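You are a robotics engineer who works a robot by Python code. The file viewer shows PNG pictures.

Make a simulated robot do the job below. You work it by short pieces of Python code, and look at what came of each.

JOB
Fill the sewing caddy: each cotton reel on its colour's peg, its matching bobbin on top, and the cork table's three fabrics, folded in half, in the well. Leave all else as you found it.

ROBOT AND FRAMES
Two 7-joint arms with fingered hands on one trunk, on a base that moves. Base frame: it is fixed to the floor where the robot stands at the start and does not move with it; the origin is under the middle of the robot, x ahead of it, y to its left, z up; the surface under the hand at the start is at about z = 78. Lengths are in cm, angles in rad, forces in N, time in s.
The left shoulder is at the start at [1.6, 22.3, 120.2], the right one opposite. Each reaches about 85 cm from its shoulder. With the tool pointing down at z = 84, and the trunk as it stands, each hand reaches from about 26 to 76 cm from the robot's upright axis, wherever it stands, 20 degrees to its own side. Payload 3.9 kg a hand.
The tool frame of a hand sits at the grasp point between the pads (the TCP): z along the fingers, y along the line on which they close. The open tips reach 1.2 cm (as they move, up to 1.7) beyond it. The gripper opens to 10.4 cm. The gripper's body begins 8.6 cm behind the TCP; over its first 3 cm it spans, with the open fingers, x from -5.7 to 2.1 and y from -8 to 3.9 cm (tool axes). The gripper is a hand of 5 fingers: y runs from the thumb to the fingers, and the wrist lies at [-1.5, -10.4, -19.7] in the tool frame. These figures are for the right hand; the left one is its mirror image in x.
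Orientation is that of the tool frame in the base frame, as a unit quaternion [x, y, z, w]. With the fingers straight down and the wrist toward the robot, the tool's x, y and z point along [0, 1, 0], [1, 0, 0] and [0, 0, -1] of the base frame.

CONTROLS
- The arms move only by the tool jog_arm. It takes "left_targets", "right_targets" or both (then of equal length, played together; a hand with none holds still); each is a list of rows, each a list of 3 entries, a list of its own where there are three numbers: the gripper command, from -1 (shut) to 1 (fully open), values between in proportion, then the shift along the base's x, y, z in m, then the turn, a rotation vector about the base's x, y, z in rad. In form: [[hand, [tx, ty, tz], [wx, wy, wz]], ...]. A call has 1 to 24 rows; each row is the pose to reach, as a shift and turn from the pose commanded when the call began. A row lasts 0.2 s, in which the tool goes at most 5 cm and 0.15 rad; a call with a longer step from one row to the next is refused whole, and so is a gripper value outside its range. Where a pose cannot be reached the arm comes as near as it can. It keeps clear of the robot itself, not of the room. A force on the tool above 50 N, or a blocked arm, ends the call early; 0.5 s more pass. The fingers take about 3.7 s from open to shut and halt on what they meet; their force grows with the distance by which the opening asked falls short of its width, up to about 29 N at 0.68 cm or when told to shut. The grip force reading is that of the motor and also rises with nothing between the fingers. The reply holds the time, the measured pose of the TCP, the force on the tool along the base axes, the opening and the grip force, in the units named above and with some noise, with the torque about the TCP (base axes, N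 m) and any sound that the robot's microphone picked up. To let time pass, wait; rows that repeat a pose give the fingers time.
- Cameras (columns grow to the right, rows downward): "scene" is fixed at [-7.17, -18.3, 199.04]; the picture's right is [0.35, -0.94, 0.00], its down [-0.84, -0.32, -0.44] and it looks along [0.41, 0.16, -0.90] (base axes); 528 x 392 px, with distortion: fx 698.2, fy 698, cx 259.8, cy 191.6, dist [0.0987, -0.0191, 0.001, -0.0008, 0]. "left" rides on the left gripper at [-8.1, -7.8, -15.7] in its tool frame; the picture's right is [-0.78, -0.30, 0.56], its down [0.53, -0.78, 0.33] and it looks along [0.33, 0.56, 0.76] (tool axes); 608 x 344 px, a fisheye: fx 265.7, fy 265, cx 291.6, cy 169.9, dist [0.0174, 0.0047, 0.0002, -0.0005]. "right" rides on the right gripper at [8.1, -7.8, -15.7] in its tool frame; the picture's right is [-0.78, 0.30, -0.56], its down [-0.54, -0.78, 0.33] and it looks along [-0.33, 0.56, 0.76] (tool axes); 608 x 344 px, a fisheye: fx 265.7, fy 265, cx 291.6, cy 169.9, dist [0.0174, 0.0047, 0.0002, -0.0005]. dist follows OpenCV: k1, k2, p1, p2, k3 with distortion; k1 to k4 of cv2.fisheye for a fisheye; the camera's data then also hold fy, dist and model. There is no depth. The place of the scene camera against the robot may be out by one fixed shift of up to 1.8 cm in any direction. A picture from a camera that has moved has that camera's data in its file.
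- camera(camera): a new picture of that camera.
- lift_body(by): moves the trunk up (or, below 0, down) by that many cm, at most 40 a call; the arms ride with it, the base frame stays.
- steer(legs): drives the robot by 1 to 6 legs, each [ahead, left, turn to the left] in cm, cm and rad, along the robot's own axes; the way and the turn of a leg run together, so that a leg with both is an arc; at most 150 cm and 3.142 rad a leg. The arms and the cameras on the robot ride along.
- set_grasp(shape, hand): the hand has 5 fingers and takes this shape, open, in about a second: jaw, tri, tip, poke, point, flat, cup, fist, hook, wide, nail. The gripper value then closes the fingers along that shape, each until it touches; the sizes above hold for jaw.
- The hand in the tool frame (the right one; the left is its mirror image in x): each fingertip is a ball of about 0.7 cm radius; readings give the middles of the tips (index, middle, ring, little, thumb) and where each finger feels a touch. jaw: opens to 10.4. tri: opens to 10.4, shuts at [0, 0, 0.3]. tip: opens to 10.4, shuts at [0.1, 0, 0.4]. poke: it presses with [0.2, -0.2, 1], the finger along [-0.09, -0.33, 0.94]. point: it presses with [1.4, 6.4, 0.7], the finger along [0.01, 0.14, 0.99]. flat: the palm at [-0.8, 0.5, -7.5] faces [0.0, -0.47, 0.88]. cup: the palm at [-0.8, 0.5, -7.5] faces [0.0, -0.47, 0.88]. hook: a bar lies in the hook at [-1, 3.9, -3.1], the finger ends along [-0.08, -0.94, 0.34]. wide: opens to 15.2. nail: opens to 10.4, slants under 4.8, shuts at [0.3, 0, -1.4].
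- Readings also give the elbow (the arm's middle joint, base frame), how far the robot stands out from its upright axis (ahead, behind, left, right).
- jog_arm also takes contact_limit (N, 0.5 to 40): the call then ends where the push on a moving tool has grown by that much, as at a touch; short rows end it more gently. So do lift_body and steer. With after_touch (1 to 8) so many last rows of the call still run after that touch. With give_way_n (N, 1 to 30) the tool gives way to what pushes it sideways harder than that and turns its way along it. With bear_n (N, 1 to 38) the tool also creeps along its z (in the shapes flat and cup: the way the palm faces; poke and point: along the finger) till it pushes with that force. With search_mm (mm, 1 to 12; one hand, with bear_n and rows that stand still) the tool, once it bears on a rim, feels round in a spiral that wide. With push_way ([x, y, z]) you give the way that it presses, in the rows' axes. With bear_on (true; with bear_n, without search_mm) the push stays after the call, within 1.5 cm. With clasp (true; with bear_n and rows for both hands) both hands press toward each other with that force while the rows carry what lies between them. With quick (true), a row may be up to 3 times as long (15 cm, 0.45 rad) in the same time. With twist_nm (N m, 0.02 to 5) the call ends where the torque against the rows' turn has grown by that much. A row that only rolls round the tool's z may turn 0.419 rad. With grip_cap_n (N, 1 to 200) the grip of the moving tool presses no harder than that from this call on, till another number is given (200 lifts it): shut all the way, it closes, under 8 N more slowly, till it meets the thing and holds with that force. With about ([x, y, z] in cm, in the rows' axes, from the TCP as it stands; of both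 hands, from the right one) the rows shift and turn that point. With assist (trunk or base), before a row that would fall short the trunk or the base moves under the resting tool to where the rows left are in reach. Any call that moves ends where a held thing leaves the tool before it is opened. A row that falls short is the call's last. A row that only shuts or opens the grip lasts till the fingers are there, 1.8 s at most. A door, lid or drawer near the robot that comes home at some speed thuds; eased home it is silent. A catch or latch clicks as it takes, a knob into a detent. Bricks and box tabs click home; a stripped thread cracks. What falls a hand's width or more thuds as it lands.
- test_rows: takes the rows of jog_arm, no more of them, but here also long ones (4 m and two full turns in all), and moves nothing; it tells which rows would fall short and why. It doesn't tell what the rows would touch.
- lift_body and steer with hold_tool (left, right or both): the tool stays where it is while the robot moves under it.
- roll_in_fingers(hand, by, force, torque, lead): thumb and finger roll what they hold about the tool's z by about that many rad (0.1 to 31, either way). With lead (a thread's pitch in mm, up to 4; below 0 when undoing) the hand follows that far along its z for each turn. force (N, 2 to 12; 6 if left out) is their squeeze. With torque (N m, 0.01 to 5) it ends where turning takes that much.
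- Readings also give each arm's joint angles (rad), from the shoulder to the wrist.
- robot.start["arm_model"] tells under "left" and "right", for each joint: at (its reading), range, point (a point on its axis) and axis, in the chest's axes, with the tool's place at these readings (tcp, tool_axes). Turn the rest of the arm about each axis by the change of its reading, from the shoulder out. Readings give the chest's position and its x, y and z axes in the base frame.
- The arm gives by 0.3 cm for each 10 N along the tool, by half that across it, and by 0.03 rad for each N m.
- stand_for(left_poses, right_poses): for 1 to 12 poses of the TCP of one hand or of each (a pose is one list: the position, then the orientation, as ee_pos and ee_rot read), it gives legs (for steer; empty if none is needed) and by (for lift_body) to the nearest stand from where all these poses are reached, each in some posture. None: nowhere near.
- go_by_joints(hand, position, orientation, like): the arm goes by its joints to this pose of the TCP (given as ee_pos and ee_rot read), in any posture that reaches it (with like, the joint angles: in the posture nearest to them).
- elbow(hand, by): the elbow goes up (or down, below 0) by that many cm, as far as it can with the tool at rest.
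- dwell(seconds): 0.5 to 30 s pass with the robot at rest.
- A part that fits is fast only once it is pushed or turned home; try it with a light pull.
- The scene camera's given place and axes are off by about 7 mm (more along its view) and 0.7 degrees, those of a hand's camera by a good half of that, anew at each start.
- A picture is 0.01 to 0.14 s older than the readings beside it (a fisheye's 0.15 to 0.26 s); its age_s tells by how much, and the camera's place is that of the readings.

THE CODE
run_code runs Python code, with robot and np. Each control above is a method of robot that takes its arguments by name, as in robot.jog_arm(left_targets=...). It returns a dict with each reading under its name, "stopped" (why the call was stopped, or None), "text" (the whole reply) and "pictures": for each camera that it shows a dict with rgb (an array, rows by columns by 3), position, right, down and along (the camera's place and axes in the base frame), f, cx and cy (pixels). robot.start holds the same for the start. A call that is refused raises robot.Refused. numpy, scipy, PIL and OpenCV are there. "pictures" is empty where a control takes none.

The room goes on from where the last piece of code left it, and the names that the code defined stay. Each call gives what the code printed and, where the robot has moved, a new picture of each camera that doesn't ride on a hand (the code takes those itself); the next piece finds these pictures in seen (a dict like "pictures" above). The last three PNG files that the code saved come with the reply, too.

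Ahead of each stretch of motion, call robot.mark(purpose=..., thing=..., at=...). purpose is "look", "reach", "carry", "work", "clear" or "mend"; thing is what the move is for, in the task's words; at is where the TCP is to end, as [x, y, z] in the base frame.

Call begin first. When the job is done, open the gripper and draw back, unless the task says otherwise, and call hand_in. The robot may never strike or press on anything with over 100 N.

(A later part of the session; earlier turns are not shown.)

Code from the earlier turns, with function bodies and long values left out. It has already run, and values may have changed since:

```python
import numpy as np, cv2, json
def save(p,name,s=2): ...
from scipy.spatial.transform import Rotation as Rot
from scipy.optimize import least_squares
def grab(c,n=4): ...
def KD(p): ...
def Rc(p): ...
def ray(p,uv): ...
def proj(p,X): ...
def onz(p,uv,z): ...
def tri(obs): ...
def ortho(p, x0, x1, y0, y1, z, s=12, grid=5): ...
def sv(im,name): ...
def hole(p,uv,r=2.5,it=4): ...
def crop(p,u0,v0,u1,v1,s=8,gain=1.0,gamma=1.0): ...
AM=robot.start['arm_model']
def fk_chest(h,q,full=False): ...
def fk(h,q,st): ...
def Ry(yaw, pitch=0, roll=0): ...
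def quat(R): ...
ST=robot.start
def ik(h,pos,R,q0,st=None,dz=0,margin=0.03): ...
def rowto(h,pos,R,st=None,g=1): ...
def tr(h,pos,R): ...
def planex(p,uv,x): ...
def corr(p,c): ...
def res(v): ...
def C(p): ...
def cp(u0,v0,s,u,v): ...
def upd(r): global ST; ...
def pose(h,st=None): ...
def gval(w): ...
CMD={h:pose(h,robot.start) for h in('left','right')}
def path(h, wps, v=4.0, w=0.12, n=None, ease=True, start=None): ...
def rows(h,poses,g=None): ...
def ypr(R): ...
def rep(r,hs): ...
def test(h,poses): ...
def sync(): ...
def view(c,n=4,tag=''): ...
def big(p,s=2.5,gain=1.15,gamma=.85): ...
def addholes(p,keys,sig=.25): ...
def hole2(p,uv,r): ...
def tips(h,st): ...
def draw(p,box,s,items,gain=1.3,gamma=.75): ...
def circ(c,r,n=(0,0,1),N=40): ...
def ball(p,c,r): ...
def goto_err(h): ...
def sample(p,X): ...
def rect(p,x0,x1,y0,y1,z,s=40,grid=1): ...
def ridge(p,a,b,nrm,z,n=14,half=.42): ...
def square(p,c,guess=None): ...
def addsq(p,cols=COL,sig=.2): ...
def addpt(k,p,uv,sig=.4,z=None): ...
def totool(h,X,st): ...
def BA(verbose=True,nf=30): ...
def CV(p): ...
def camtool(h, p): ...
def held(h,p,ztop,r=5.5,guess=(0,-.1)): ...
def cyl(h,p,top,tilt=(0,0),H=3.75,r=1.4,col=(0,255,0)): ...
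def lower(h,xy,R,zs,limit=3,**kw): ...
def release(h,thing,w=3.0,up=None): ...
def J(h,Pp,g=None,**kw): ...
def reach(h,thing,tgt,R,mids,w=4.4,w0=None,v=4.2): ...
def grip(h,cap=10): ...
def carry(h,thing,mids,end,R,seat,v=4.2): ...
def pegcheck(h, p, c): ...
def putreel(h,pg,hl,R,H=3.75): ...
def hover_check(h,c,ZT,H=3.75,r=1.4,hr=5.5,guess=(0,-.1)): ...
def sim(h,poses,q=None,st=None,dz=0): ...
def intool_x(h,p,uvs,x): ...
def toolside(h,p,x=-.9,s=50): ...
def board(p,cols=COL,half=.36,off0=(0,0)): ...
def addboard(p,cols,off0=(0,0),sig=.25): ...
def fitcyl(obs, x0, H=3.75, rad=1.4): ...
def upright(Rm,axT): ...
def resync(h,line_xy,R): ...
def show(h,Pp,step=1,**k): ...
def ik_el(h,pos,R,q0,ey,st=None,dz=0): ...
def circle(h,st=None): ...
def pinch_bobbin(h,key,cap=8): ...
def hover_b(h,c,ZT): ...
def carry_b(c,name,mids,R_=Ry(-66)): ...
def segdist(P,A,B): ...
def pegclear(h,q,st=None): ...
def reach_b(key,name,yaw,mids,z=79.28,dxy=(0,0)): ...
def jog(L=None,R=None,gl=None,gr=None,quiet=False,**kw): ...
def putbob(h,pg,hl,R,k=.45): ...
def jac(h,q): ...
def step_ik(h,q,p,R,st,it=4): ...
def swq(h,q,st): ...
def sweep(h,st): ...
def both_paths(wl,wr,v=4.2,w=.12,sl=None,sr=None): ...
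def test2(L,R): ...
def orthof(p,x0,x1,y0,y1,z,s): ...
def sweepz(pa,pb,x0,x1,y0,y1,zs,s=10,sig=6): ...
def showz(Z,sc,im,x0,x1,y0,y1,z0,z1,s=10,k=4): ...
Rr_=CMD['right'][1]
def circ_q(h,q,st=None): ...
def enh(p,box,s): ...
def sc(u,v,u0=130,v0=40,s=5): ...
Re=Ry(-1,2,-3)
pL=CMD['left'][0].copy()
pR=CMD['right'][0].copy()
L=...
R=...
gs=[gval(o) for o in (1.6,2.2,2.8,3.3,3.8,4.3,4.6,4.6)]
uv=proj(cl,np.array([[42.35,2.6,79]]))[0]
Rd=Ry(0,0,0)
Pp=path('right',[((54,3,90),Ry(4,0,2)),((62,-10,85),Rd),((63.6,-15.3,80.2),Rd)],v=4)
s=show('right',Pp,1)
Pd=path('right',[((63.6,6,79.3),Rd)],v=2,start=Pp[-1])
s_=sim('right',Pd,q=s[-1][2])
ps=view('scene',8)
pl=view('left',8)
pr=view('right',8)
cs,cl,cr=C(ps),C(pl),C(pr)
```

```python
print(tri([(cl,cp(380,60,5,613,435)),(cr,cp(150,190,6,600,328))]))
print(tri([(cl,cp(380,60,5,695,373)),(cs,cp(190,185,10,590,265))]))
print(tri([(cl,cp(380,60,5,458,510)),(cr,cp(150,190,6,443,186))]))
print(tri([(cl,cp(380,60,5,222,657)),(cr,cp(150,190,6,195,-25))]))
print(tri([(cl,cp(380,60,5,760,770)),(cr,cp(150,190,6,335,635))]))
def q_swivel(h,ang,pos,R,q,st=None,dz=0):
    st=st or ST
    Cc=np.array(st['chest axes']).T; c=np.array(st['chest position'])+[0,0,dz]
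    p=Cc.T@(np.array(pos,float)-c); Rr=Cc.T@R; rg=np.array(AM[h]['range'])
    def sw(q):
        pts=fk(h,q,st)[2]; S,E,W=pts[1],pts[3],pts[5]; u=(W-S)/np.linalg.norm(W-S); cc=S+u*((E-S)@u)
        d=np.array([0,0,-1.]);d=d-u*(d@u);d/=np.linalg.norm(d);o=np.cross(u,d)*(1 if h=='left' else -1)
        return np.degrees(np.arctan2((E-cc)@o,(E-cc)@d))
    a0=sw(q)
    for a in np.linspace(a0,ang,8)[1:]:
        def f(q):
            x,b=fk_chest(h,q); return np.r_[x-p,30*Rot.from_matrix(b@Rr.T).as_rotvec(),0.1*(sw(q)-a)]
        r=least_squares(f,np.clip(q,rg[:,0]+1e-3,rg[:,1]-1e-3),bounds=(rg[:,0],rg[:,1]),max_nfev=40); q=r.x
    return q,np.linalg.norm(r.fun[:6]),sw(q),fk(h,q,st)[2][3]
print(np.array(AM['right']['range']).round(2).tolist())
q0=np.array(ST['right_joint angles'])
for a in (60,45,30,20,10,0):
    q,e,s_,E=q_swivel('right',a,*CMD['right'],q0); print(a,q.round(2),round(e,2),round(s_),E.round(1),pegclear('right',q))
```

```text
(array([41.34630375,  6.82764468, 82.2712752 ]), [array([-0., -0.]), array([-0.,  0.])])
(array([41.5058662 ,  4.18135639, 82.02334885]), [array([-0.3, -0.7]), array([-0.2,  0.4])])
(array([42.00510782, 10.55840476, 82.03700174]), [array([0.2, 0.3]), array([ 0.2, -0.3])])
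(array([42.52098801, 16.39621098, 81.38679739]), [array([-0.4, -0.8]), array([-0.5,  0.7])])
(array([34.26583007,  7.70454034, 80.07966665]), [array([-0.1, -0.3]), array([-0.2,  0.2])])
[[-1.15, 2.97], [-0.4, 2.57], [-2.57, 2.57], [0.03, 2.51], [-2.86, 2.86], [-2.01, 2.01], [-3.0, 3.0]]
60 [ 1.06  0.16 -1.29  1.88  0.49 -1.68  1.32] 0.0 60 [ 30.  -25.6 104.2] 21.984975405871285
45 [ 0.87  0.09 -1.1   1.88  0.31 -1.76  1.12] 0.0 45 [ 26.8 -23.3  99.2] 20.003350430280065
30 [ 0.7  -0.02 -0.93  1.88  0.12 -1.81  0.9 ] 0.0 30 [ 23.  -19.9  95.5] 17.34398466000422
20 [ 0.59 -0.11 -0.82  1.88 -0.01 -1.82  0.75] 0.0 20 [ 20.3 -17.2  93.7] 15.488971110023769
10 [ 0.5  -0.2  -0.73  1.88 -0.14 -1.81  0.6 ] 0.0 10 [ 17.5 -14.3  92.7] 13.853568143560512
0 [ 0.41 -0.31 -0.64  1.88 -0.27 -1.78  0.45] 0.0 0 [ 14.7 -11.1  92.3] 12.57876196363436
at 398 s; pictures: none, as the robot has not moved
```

```python
Rd=Ry(0,0,0)
for a in (40,25,10):
    q,e,s_,E=q_swivel('right',a,*CMD['right'],q0)
    Pp=path('right',[((54,3,90),Ry(4,0,2)),((62,-10,85),Rd),((63.5,-16,80.2),Rd)],v=4)
    s=sim('right',Pp,q=q); print(a,'reach',[(b[0].round(0).tolist()) for b in s[::3]],s[-1][0].round(1),circ_q('right',s[-1][2]),round(max(b[1] for b in s),2))
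    Pd=path('right',[((61,10,79.3),Rd)],v=2,start=Pp[-1]); s2=sim('right',Pd,q=s[-1][2]); print('  drag',[(b[0].round(0).tolist()) for b in s2[::4]],s2[-1][2].round(2),round(max(b[1] for b in s2),2),min(pegclear('right',b[2]) for b in s2))
    Pb=path('right',[((60.5,0,84),Rd),((60.3,-8.5,80),Ry(4,1,2))],v=3,start=Pd[-1]); s3=sim('right',Pb,q=s2[-1][2]); print('  back',s3[-1][0].round(1),circ_q('right',s3[-1][2]))
    Pc=path('right',[((58,-6,92),None),((48,4,98.5),None),((38,7.8,98),None),((32,7.8,93),None),((41,7.8,81),None)],v=3,start=Pb[-1]); s4=sim('right',Pc,q=s3[-1][2]); print('  carry',[(b[0].round(0).tolist()) for b in s4[::3]],circ_q('right',s4[-1][2]),round(max(b[1] for b in s4),2),min(pegclear('right',b[2]) for b in s4))
for y in (12,10,8,6):
    s=sim('left',path('left',[((61.2,y,79.3),Ry(-8,1.5,-2))],v=4)); print(y,round(s[-1][1],2),s[-1][2].round(2),s[-1][0].round(0))
```

```text
40 reach [[26.0, -22.0, 98.0], [28.0, -24.0, 100.0], [28.0, -27.0, 101.0], [26.0, -31.0, 100.0]] [ 26.  -31.1 100.2] (np.float64(-34.6), 48) 0.0
  drag [[26.0, -31.0, 100.0], [27.0, -26.0, 100.0], [28.0, -21.0, 101.0], [30.0, -15.0, 105.0]] [ 1.12 -0.25 -1.37  0.58  0.48 -0.97  1.07] 0.0 18.304419124685392
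  back [ 28.4 -32.5 104.5] (np.float64(-32.9), 72)
  carry [[29.0, -33.0, 105.0], [30.0, -34.0, 108.0], [31.0, -32.0, 110.0], [33.0, -29.0, 112.0], [33.0, -25.0, 111.0], [32.0, -23.0, 108.0], [30.0, -24.0, 105.0], [30.0, -25.0, 104.0]] (np.float64(-25.3), 73) 0.0 10.941526167884522
25 reach [[22.0, -19.0, 95.0], [25.0, -20.0, 97.0], [26.0, -24.0, 98.0], [25.0, -28.0, 98.0]] [ 24.9 -28.5  98. ] (np.float64(-34.6), 34) 0.0
  drag [[25.0, -28.0, 98.0], [26.0, -24.0, 98.0], [27.0, -19.0, 99.0], [28.0, -14.0, 103.0]] [ 1.06 -0.27 -1.17  0.58  0.31 -1.    1.  ] 0.0 17.234231628050797
  back [ 26.6 -31.  101. ] (np.float64(-32.9), 57)
  carry [[27.0, -31.0, 101.0], [28.0, -32.0, 104.0], [30.0, -30.0, 106.0], [31.0, -27.0, 107.0], [31.0, -23.0, 105.0], [30.0, -22.0, 104.0], [28.0, -24.0, 101.0], [28.0, -25.0, 101.0]] (np.float64(-25.3), 64) 0.0 10.910987173966088
10 reach [[18.0, -14.0, 93.0], [22.0, -16.0, 96.0], [24.0, -20.0, 97.0], [24.0, -25.0, 97.0]] [ 24.  -25.3  96.5] (np.float64(-34.6), 20) 0.0
  drag [[24.0, -25.0, 96.0], [24.0, -21.0, 97.0], [25.0, -17.0, 98.0], [26.0, -12.0, 101.0]] [ 0.95 -0.34 -0.75  0.58 -0.06 -1.02  0.84] 0.0 15.147638299389843
  back [ 22.9 -25.   95.5] (np.float64(-32.9), 26)
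  carry [[23.0, -25.0, 96.0], [25.0, -25.0, 97.0], [26.0, -22.0, 98.0], [25.0, -18.0, 98.0], [23.0, -16.0, 96.0], [12.0, -11.0, 91.0], [9.0, -15.0, 89.0], [11.0, -17.0, 89.0]] (np.float64(-25.3), 7) 0.0 8.157927257345348
12 0.0 [ 0.98  0.42 -1.2   1.22  0.6  -0.9   0.76] [ 27.  34. 103.]
10 0.0 [ 0.98  0.38 -1.2   1.2   0.57 -0.92  0.78] [ 28.  33. 103.]
8 0.0 [ 1.01  0.34 -1.25  1.18  0.57 -0.92  0.83] [ 28.  32. 103.]
6 0.0 [ 1.04  0.3  -1.31  1.15  0.57 -0.92  0.89] [ 29.  30. 104.]
at 398 s; pictures: none, as the robot has not moved
```

```python
robot.mark(purpose='reach',thing='teal fabric',at=[63.5,-16,80])
r=upd(robot.elbow(hand='right',by=-20.5)); rep(r,['right']); print(circle('right')[-1])
ps=view('scene',8); cs=C(ps)
sv(ortho(cs,18,80,-42,0,78.1,17,5),'s.png')
```

```text
right pos [41.61, 7.94, 92.79] ypr [ 7.9 -1.   4.6] F [-0.4, -1.0, -0.4] open 4.62 gf 0.0 elb [19.1, -16.1, 93.1] q [0.552, -0.148, -0.777, 1.88, -0.065, -1.819, 0.682]
  t 400.1 stopped: None {'stops so far': 1} chest [-2.38, 0.3, 120.21]
15.713246682062847
at 400 s; pictures: scene, s.png
```

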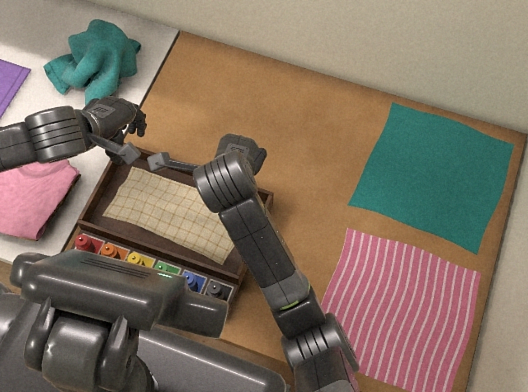

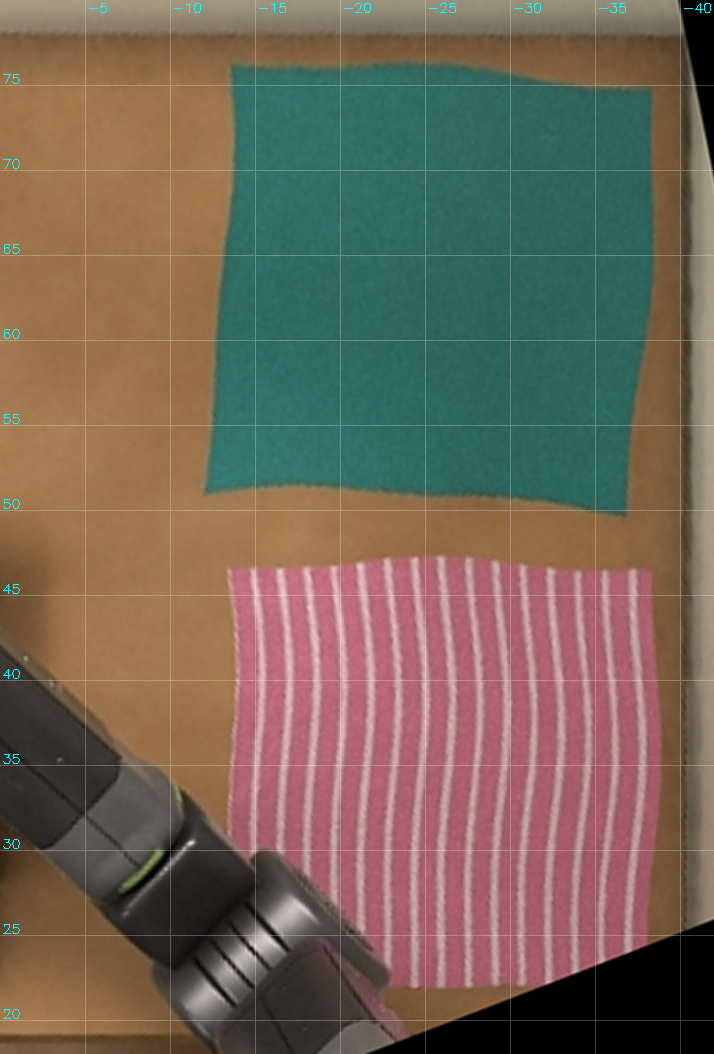

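```python
Rd=Ry(0,1.3,0.5)
Pp=path('right',[((54,2,90),Ry(4,0,2)),((62,-11,84.5),Rd),((63.3,-16,79.85),Rd)],v=4)
s=show('right',Pp,2); print(circ_q('right',s[-1][2]))
robot.mark(purpose='reach',thing='teal fabric',at=[63.3,-16,79.85])
r=jog(R=Pp,gr=gval(4.4)); print(circle('right')[-1], r.get('right_touch')); print(tips('right',ST).round(2))
```

```text
every row is in reach err 0.0 min y -26.8 min z 93.6 [[20.0, -16.0, 94.0], [22.0, -17.0, 95.0], [24.0, -20.0, 96.0], [24.0, -22.0, 97.0], [24.0, -25.0, 97.0], [24.0, -27.0, 97.0]] [ 0.72  0.17 -0.46  1.14  0.2  -1.09  0.38]
(np.float64(-35.0), 26)
right pos [63.39, -16.02, 79.77] ypr [-0.   1.5  0.4] F [-0.5, -0.6, 0.3] open 4.46 gf 0.0 elb [24.6, -30.1, 98.1] q [0.778, 0.278, -0.677, 1.154, 0.314, -1.061, 0.531]
  t 403.0 stopped: None {"right joints allow a turn about the tool's z of": [1.222, -1.222], 'stops so far': 1} chest [-2.24, 0.12, 120.2]
39.318337426704595 None
[[ 66.26 -15.43  79.46]
 [ 66.3  -17.14  79.44]
 [ 66.41 -18.65  79.82]
 [ 66.57 -20.27  81.07]
 [ 60.52 -16.01  79.35]]
at 403 s; pictures: scene
```

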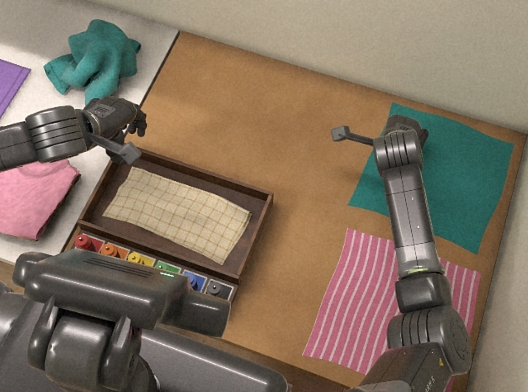

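```python
P0=CMD['right'][0].copy()
Pd=[(P0,Rd)]*3+path('right',[((61.7,7,P0[2]),Rd)],v=2.2)
print(test('right',Pd))
robot.mark(purpose='work',thing='teal fabric',at=[61.7,7,79.3])
r=jog(R=Pd,bear_n=2.5,push_way=[0,0,-1]); print(circle('right')[-1], r.get('right_touch')); print(tips('right',ST).round(2))
ps=view('scene',8); cs=C(ps)
sv(ortho(cs,44,80,-25,20,78.1,22,2),'s.png')
pl=view('left'); cl=C(pl); sv(ortho(cl,44,80,-25,20,78.1,22,2),'l.png')
```

```text
every row is in reach
right pos [61.71, 7.1, 79.24] ypr [0.2 1.3 0.3] F [-1.1, -2.9, 3.2] open 4.4 gf 0.0 elb [26.9, -13.2, 101.2] q [0.904, -0.237, -0.787, 0.735, -0.009, -1.047, 0.822]
  t 406.5 stopped: None {'right_touch': [None, None, None, None, [0.41, -3.45, 1.24]], "right joints allow a turn about the tool's z of": [0.175, -1.047], 'stops so far': 1} chest [-2.27, 0.23, 120.2]
28.24031830931627 [None, None, None, None, [0.41, -3.45, 1.24]]
[[64.58  7.7  78.92]
 [64.62  5.99 78.9 ]
 [64.74  4.48 79.28]
 [64.9   2.86 80.53]
 [58.84  7.1  78.83]]
at 406 s; pictures: scene, s.png, l.png
```

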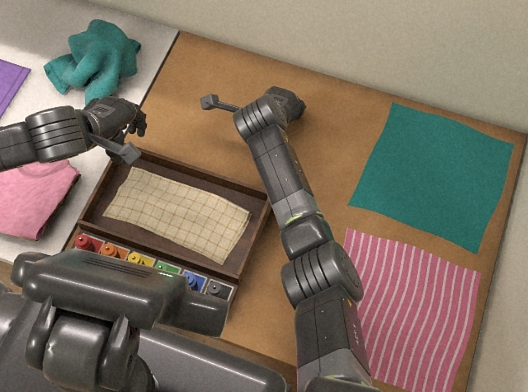

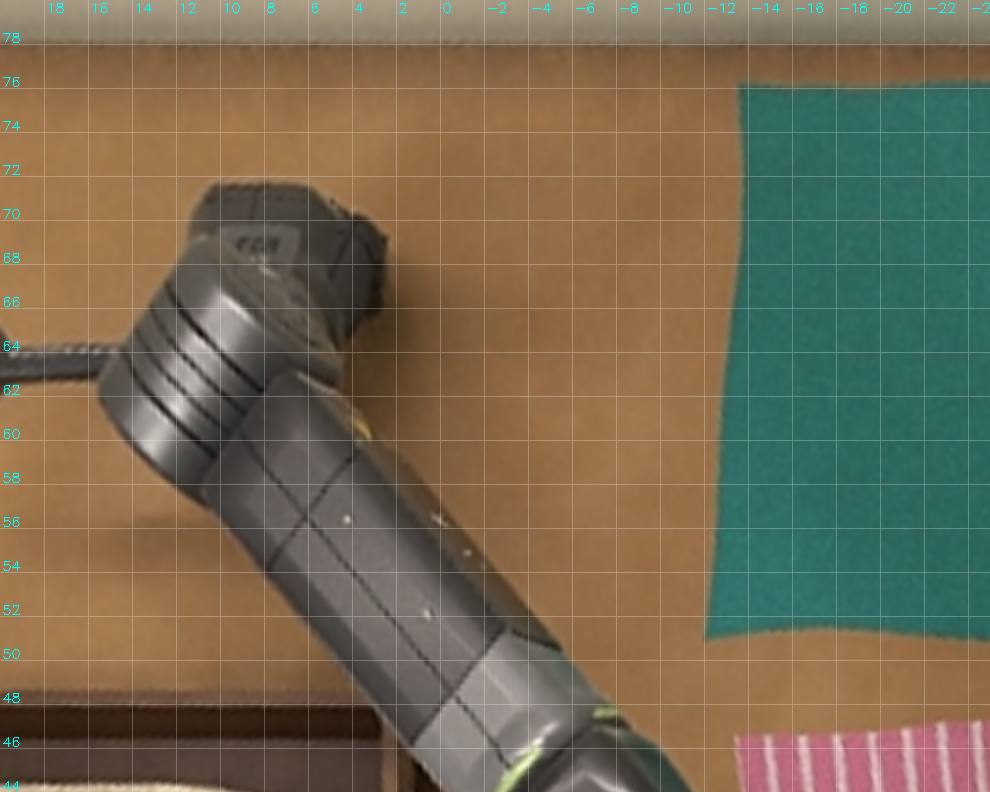

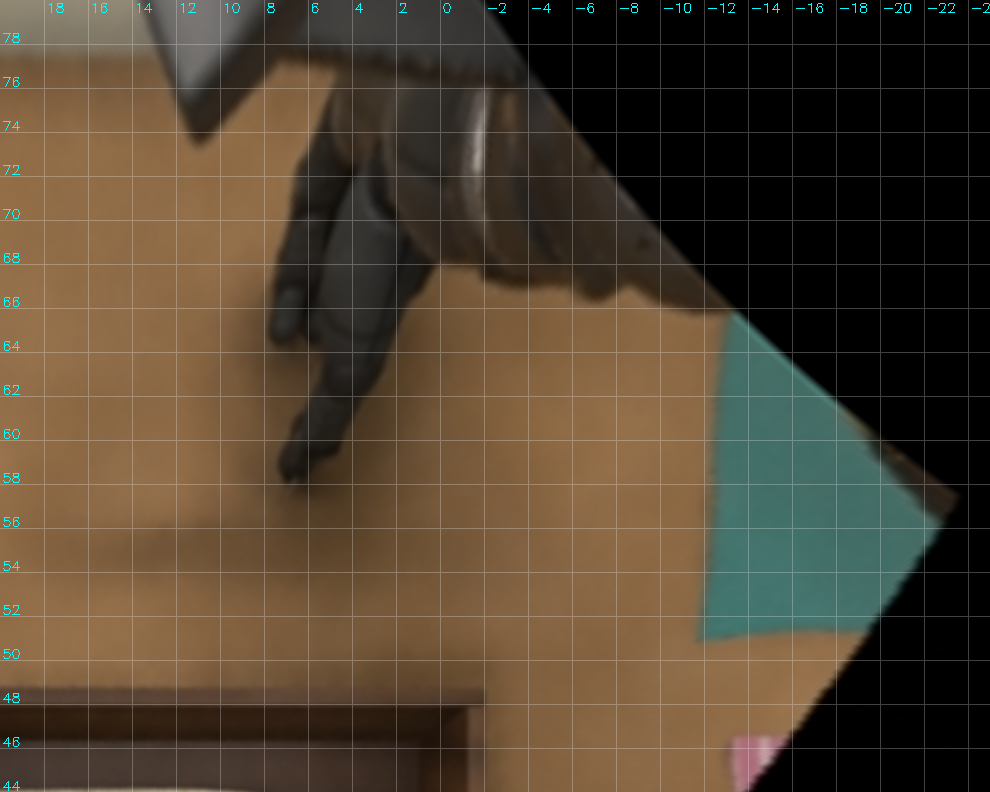

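```python
robot.mark(purpose='mend',thing='teal fabric',at=[63.3,-17,79.4])
Pp=path('right',[((62,3.5,82.0),Rd),((62.2,-1,82.5),Rd)],v=3)
r=jog(R=Pp,quiet=True)
r=upd(robot.elbow(hand='right',by=-4)); rep(r,['right']); print(circle('right')[-1])
Pp=path('right',[((63,-13,82),Rd),((63.3,-17,79.6),Rd)],v=4.2)
s=show('right',Pp,1); print(circ_q('right',s[-1][2]))
if s[-1][0][1]>-27.5:
    r=jog(R=Pp); print(circle('right')[-1])
    P0=CMD['right'][0].copy()
    r=jog(R=[(P0,Rd)]*5,bear_n=3,push_way=[0,0,-1],bear_on=True); print(r.get('right_touch'),tips('right',ST).round(2))
```

```text
right pos [62.21, -0.96, 82.4] ypr [0.2 1.1 0.8] F [-0.2, -0.8, -0.1] open 4.4 gf 0.2 elb [24.3, -15.9, 97.2] q [0.744, -0.175, -0.41, 1.07, -0.134, -1.187, 0.482]
  t 409.1 stopped: None {'stops so far': 1} chest [-2.25, 0.24, 120.13]
8.808881263553081
every row is in reach err 0.0 min y -24.4 min z 95.2 [[24.0, -17.0, 97.0], [24.0, -19.0, 96.0], [23.0, -22.0, 96.0], [23.0, -24.0, 95.0], [23.0, -24.0, 95.0]] [ 0.67  0.08 -0.26  1.15  0.09 -1.11  0.23]
(np.float64(-35.7), 14)
right pos [63.3, -17.02, 79.51] ypr [0.2 1.3 0.8] F [-0.6, -0.5, 0.4] open 4.4 gf 0.0 elb [23.5, -28.0, 96.4] q [0.71, 0.202, -0.471, 1.154, 0.225, -1.084, 0.377]
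  t 410.6 stopped: None {"right joints allow a turn about the tool's z of": [1.222, -1.222], 'stops so far': 1} chest [-2.24, 0.12, 120.22]
27.54040666835617
right pos [63.31, -17.02, 79.23] ypr [-0.   1.3  0.6] F [-1.1, -0.3, 4.7] open 4.43 gf 0.1 elb [23.5, -27.9, 96.4] q [0.71, 0.199, -0.471, 1.143, 0.223, -1.075, 0.377]
  t 411.8 stopped: None {'left_mean force': [0.13, 0.24, 0.15], 'right_mean force': [-0.71, -0.54, 1.39], 'right_still pressing with': 3, "right joints allow a turn about the tool's z of": [1.222, -1.222], 'stops so far': 1} chest [-2.29, 0.13, 120.22]
None [[ 66.18 -16.43  78.91]
 [ 66.22 -18.14  78.88]
 [ 66.33 -19.65  79.26]
 [ 66.49 -21.27  80.49]
 [ 60.44 -17.01  78.83]]
at 412 s; pictures: scene
```

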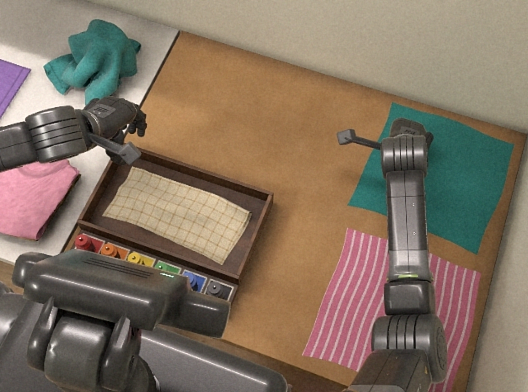

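```python
def tealmask(p):
    f=p['rgb'].astype(int); return (f[...,1]-f[...,0]>30)&(f[...,2]-f[...,0]>25)
def teal_edge(x=72):
    cs=C(view('scene',4)); o=ortho(cs,x-1,x+1,-42,30,78.1,10,0).astype(int); m=((o[...,1]-o[...,0]>30)&(o[...,2]-o[...,0]>25)).mean(0)>.5
    i=np.where(m)[0]; return 30-i[0]/10,30-(i[-1]+1)/10
e0=teal_edge(74); print(e0)
P0=CMD['right'][0].copy()
robot.mark(purpose='work',thing='teal fabric',at=[61.7,7,79.3])
r=jog(R=[(P0+[-.03,.4,0],Rd),(P0+[-.1,1.3,0],Rd),(P0+[-.17,2.5,0],Rd)],bear_n=3,push_way=[0,0,-1],bear_on=True); print(r.get('right_touch'))
e1=teal_edge(74); print(e1)
if e1[1]-e0[1]>1.5:
    P0=CMD['right'][0].copy()
    Pd=path('right',[((61.7,6,P0[2]),Rd)],v=2.2)
    r=jog(R=Pd,bear_n=3,push_way=[0,0,-1]); print(circle('right')[-1], r.get('right_touch'))
ps=view('scene',8); cs=C(ps)
sv(ortho(cs,44,80,-40,20,78.1,18,2),'s.png')
pr=view('right'); sv(big(pr,2),'r.png')
```

```text
(np.float64(-13.899999999999999), np.float64(-38.099999999999994))
right pos [63.12, -14.62, 79.15] ypr [0.2 1.2 0.6] F [-0.6, -2.1, 2.2] open 4.56 gf 0.0 elb [23.7, -26.5, 96.3] q [0.712, 0.159, -0.49, 1.14, 0.18, -1.087, 0.414]
  t 413.0 stopped: None {'right_still pressing with': 3, "right joints allow a turn about the tool's z of": [1.222, -1.222], 'stops so far': 1} chest [-2.26, 0.13, 120.22]
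None
(np.float64(-12.700000000000003), np.float64(-32.2))
right pos [61.64, 6.1, 79.24] ypr [-0.2  1.3  0.7] F [-0.2, -2.0, 2.0] open 4.43 gf 0.0 elb [25.59, -12.8, 99.9] q [0.838, -0.26, -0.613, 0.789, -0.136, -1.059, 0.726]
  t 415.6 stopped: None {"right joints allow a turn about the tool's z of": [0.175, -1.047], 'stops so far': 1} chest [-2.27, 0.24, 120.21]
17.20345836745447 None
at 416 s; pictures: scene, s.png, r.png
```

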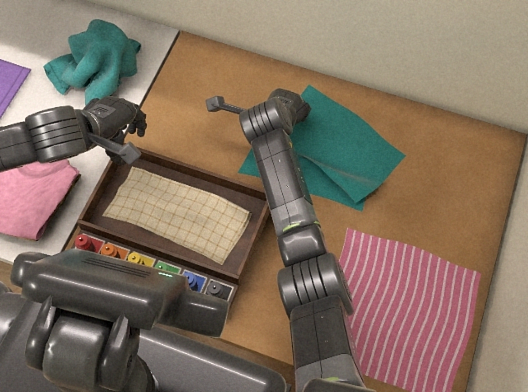

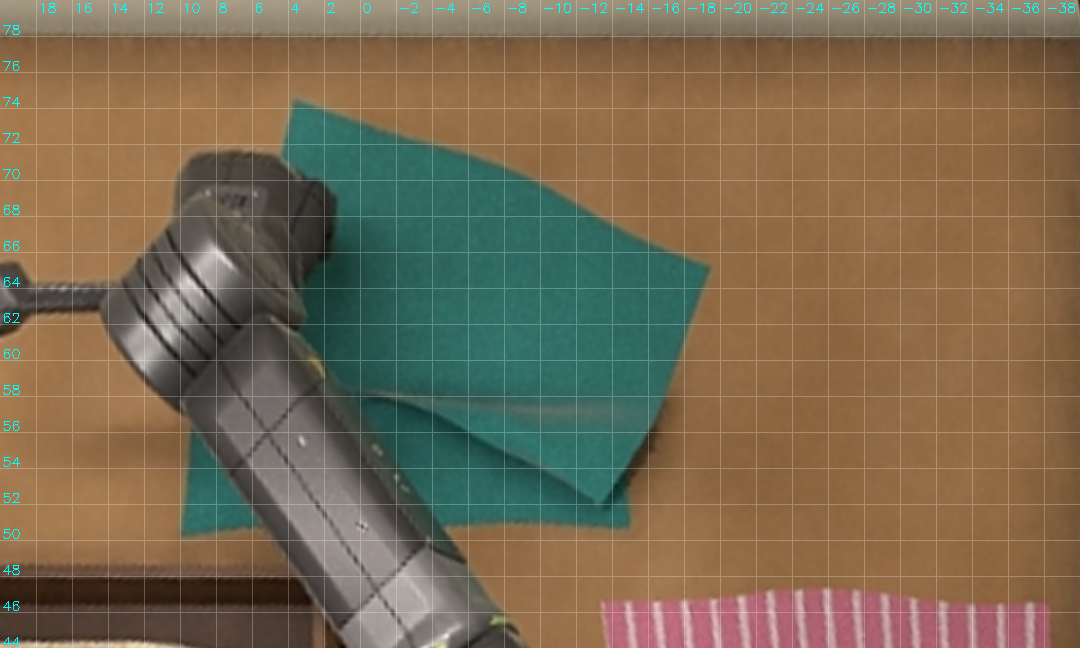

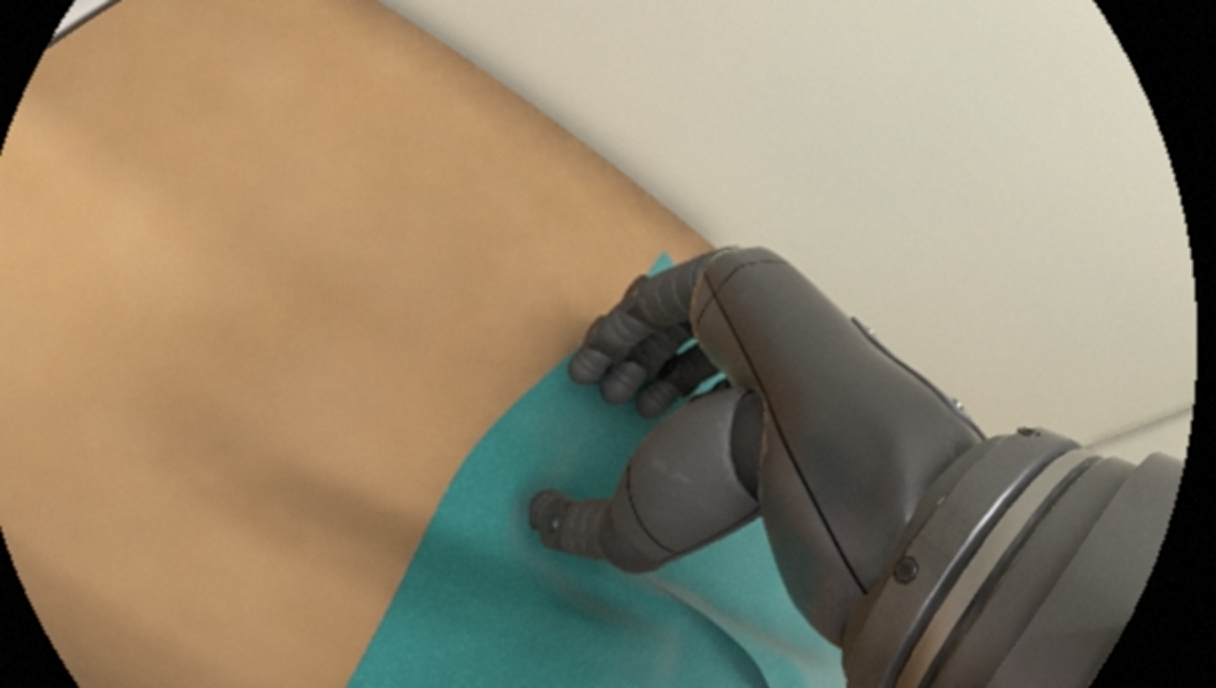

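```python
Ra=Ry(-21,0.7,0.5); Rb=Ry(0,0.7,0.5)
Pp=path('right',[((61.7,5,82),Rd),((61.6,-2,84.5),Ry(-10,1,.5)),((61.5,-11.5,82.8),Ra),((61.5,-13.1,79.6),Ra)],v=3.6)
s=show('right',Pp,2); print(circ_q('right',s[-1][2]))
piv=np.array([58.8,6.1]); a=np.array([61.5,-13.1])-piv
def arc(t):
    c,s_=np.cos(np.radians(t)),np.sin(np.radians(t)); return piv+np.array([c*a[0]-s_*a[1],s_*a[0]+c*a[1]])
Pa=[(np.r_[arc(t),79.25],Ry(-21+t*21/24,.7,.5)) for t in (1,3,6,9,12,15,18,21,23,24)]
print(Pa[-1][0],test('right',Pp+Pa)); s2=sim('right',Pa,q=s[-1][2]); print(s2[-1][2].round(2),[b[0].round(0).tolist() for b in s2[::3]])
robot.mark(purpose='mend',thing='teal fabric',at=[61.5,-13.1,79.3])
r=jog(R=Pp); print(circle('right')[-1])
P0=CMD['right'][0].copy()
r=jog(R=[(P0,Ra)]*5,bear_n=3,push_way=[0,0,-1],bear_on=True); print(r.get('right_touch'),tips('right',ST).round(2))
ps=view('scene',8); cs=C(ps)
sv(ortho(cs,44,80,-40,20,78.1,18,2),'s.png')
pr=view('right'); sv(big(pr,2),'r.png')
```

```text
every row is in reach err 0.0 min y -22.2 min z 95.4 [[26.0, -13.0, 100.0], [25.0, -16.0, 98.0], [25.0, -19.0, 97.0], [23.0, -22.0, 96.0]] [ 0.68  0.03 -0.45  1.17 -0.16 -1.28  0.8 ]
(np.float64(-31.5), 18)
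[ 69.07591628 -10.34188385  79.25      ] every row is in reach
[ 0.98 -0.04 -0.45  0.59  0.13 -0.87  0.37] [[23.0, -22.0, 96.0], [25.0, -22.0, 97.0], [28.0, -21.0, 100.0], [29.0, -20.0, 103.0]]
right pos [61.61, -13.13, 79.49] ypr [-21.1   1.    0.4] F [-0.8, -0.6, 0.2] open 4.43 gf 0.1 elb [24.9, -26.4, 97.4] q [0.771, 0.168, -0.73, 1.171, 0.04, -1.293, 0.993]
  t 417.5 stopped: None {"right joints allow a turn about the tool's z of": [0.873, -1.745], 'stops so far': 1} chest [-2.23, 0.15, 120.19]
36.28172448876424
right pos [61.58, -13.11, 79.22] ypr [-21.1   1.    0.4] F [-0.7, -0.7, 3.2] open 4.46 gf 0.0 elb [24.8, -26.4, 97.3] q [0.77, 0.166, -0.73, 1.164, 0.038, -1.281, 0.995]
  t 418.7 stopped: None {'left_mean force': [-0.03, 0.52, 0.33], 'right_mean force': [-0.89, -0.78, 1.09], 'right_still pressing with': 3, "right joints allow a turn about the tool's z of": [0.873, -1.745], 'stops so far': 1} chest [-2.29, 0.16, 120.19]
None [[ 64.47 -13.59  78.88]
 [ 63.89 -15.2   78.86]
 [ 63.45 -16.65  79.24]
 [ 63.03 -18.22  80.48]
 [ 58.81 -12.03  78.87]]
at 419 s; pictures: scene, s.png, r.png
```

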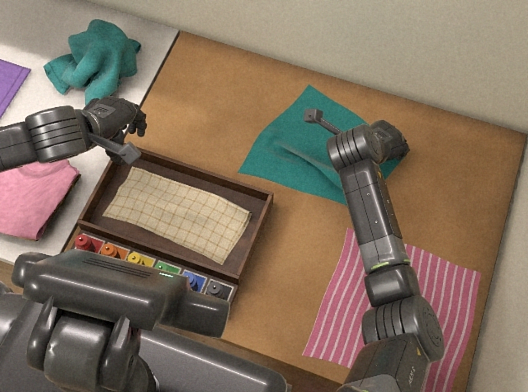

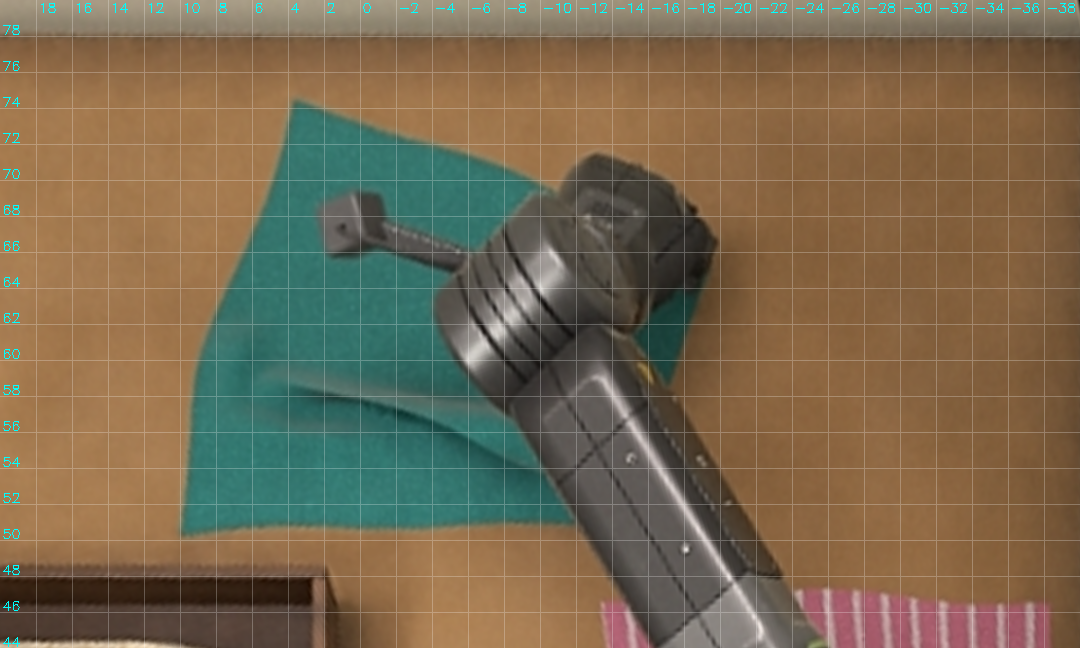

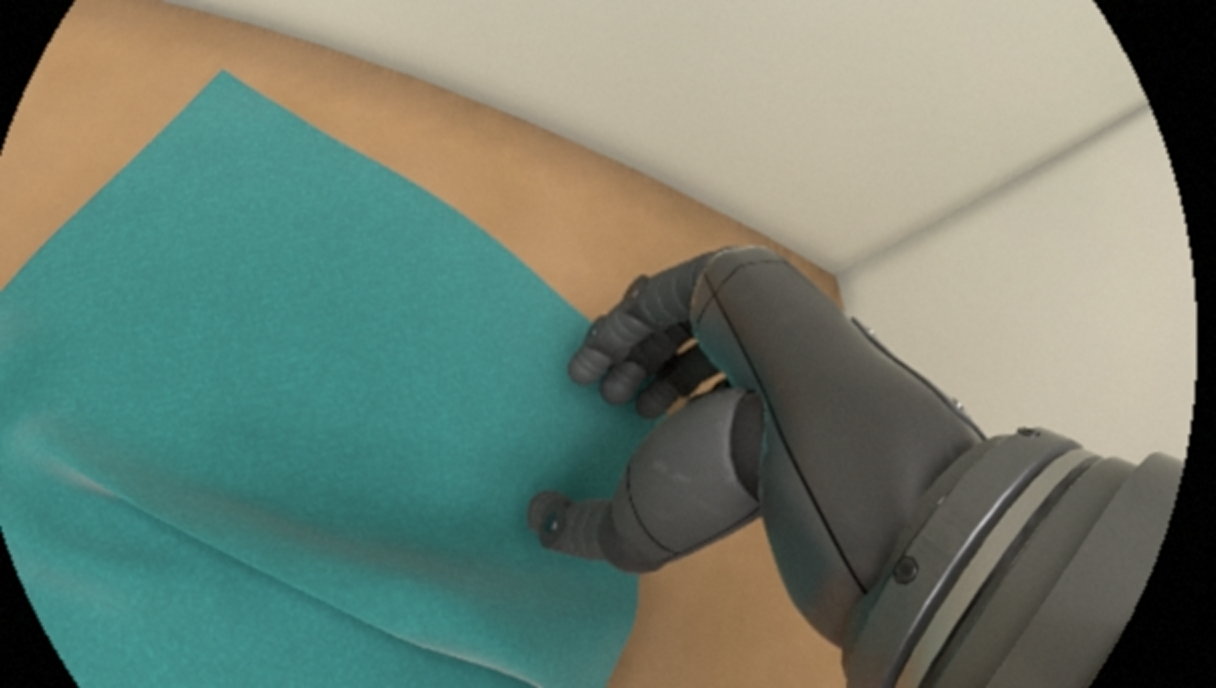

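```python
z0=CMD['right'][0][2]
Pa=[(np.r_[arc(t),z0],Ry(-21+t*21/24,1.0,.5)) for t in (1,3,6,9,12,15,18,21,23,24)]
robot.mark(purpose='mend',thing='teal fabric',at=Pa[-1][0].round(1).tolist())
r=jog(R=Pa,bear_n=3,push_way=[0,0,-1]); print(circle('right')[-1])
ps=view('scene',8); cs=C(ps)
sv(ortho(cs,44,80,-30,20,78.1,20,2),'s.png')
pr=view('right'); sv(big(pr,2),'r.png')
```

```text
right pos [69.08, -10.36, 79.14] ypr [-0.2  0.5  0.5] F [-1.5, -1.1, 1.1] open 4.34 gf 0.0 elb [30.0, -21.7, 103.6] q [1.018, 0.023, -0.724, 0.597, 0.325, -0.864, 0.485]
  t 421.3 stopped: None {"right joints allow a turn about the tool's z of": [0.524, -0.524], 'stops so far': 1} chest [-2.19, 0.18, 120.19]
37.080813475905416
at 421 s; pictures: scene, s.png, r.png
```

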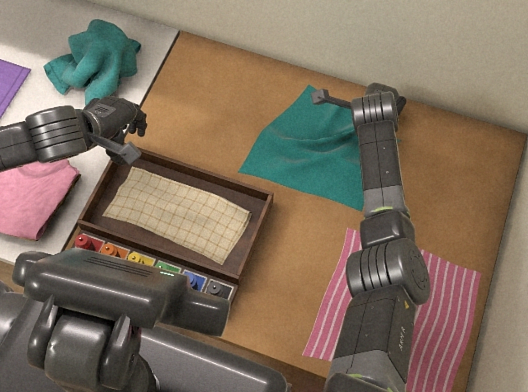

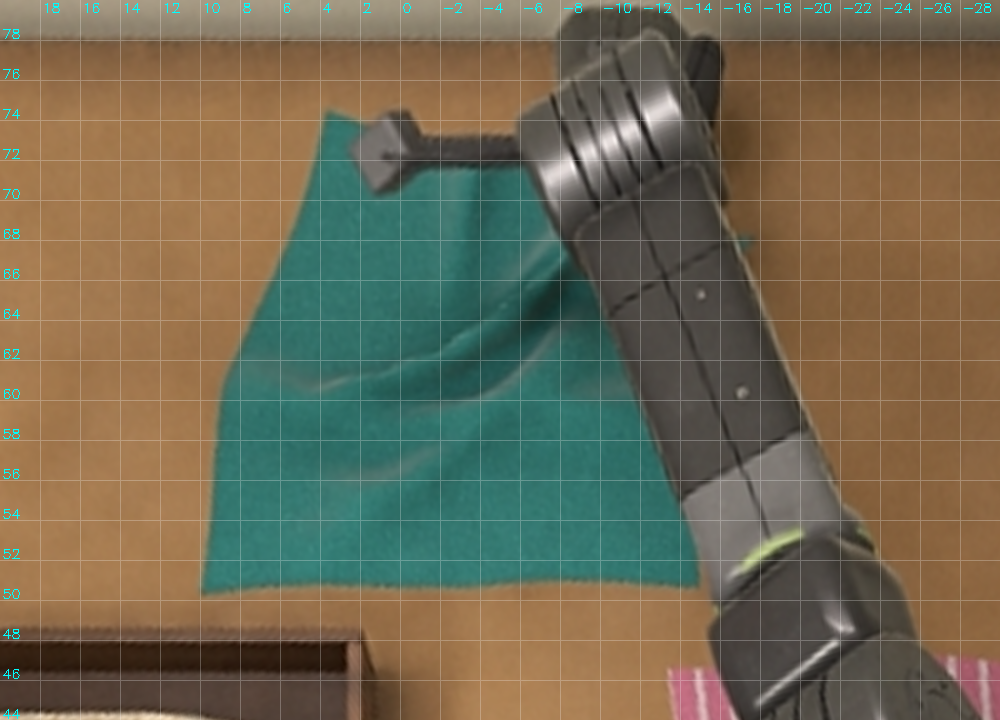

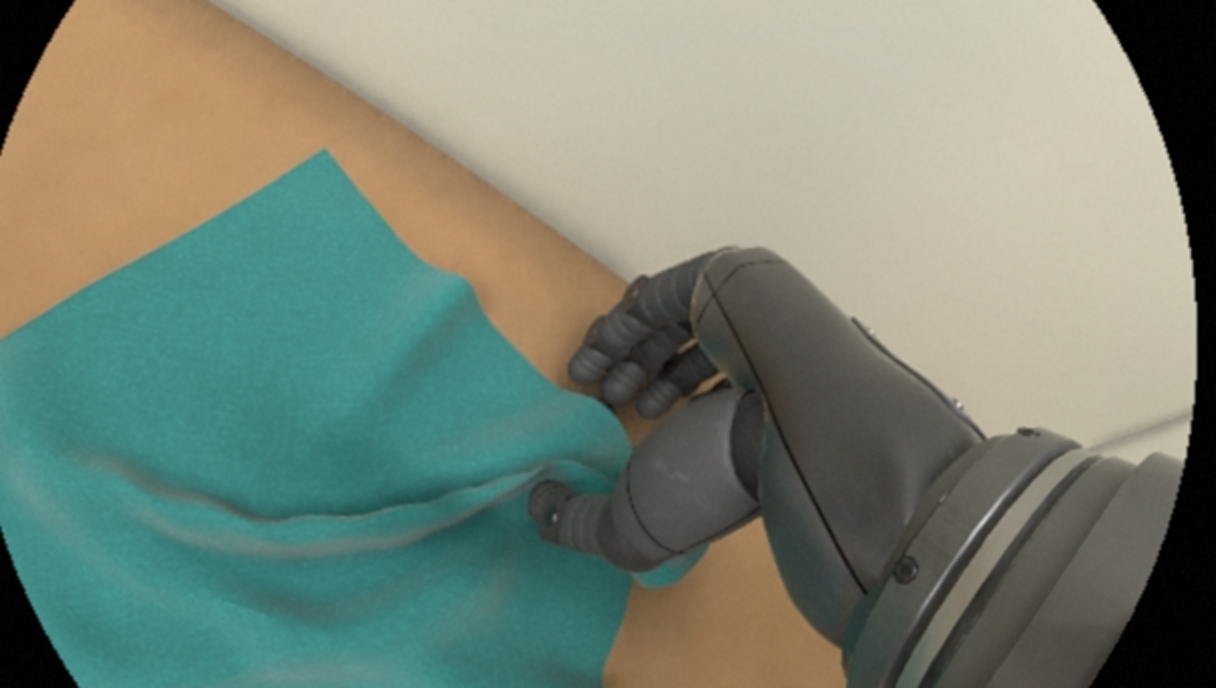

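```python
RL=Ry(-11,0.5,-2); RR=Ry(4,0,2)
wl=[((50,21,92),Ry(-5,1,-2)),((60,9,88),RL),((62.4,5.6,85),RL)]
p0=CMD['right'][0]
wr=[(p0+[-.3,0,2.2],Ry(0,.5,.5)),((65.5,-11.2,84),RR),((63,-11.6,85),RR)]
L,R=both_paths(wl,wr,v=4)
t=test2(L,R); print(len(L),t); s=show('right',R,2); print(circ_q('right',s[-1][2])); s1=show('left',L,2); print(min(pegclear('left',b[2]) for b in s1))
if 'every row' in t:
    robot.mark(purpose='reach',thing='teal fabric',at=[62.4,5.6,85])
    r=jog(L=L,R=R,gl=gval(4.0),gr=gval(4.0)); print(circle('right')[-1])
    pl=view('left',6); pr=view('right',6); cl,cr=C(pl),C(pr)
    def gam(im): return (255*np.clip(im/255*1.35,0,1)**.9).astype(np.uint8)
    sv(gam(ortho(cl,46,78,-22,14,78.1,28,2)),'l.png'); sv(gam(ortho(cr,46,78,-22,14,78.1,28,2)),'r.png'); sv(gam(ortho(C(view('scene',8)),46,78,-22,14,78.1,28,2)),'s.png')
```

```text
9 every row is in reach
every row is in reach err 0.0 min y -28.9 min z 99.8 [[30.0, -22.0, 104.0], [30.0, -23.0, 103.0], [29.0, -26.0, 102.0], [27.0, -28.0, 101.0], [27.0, -29.0, 100.0]] [ 0.86  0.25 -0.7   1.23  0.39 -1.2   0.51]
(np.float64(-34.4), 39)
every row is in reach err 0.0 min y 30.4 min z 105.6 [[13.0, 51.0, 109.0], [20.0, 46.0, 106.0], [25.0, 41.0, 106.0], [29.0, 35.0, 107.0], [30.0, 30.0, 106.0]] [ 1.12  0.3  -1.24  1.18  0.69 -1.02  0.75]
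14.359069472785396
left pos [62.36, 5.65, 84.81] ypr [-11.    0.3  -1.9] F [0.1, 0.4, 0.1] open 3.94 gf 0.2 elb [29.1, 29.4, 103.7] q [1.021, 0.272, -1.065, 1.196, 0.588, -1.079, 0.653]
right pos [63.01, -11.74, 84.98] ypr [4.3 0.4 1.9] F [-0.8, -1.1, 0.0] open 3.91 gf 0.1 elb [26.2, -29.0, 99.6] q [0.846, 0.244, -0.688, 1.241, 0.38, -1.199, 0.501]
  t 424.2 stopped: None {"left joints allow a turn about the tool's z of": [1.222, -1.396], "right joints allow a turn about the tool's z of": [1.396, -1.222], 'stops so far': 1} chest [-2.1, -0.02, 120.24]
38.19719242260244
at 424 s; pictures: scene, l.png, r.png, s.png
```

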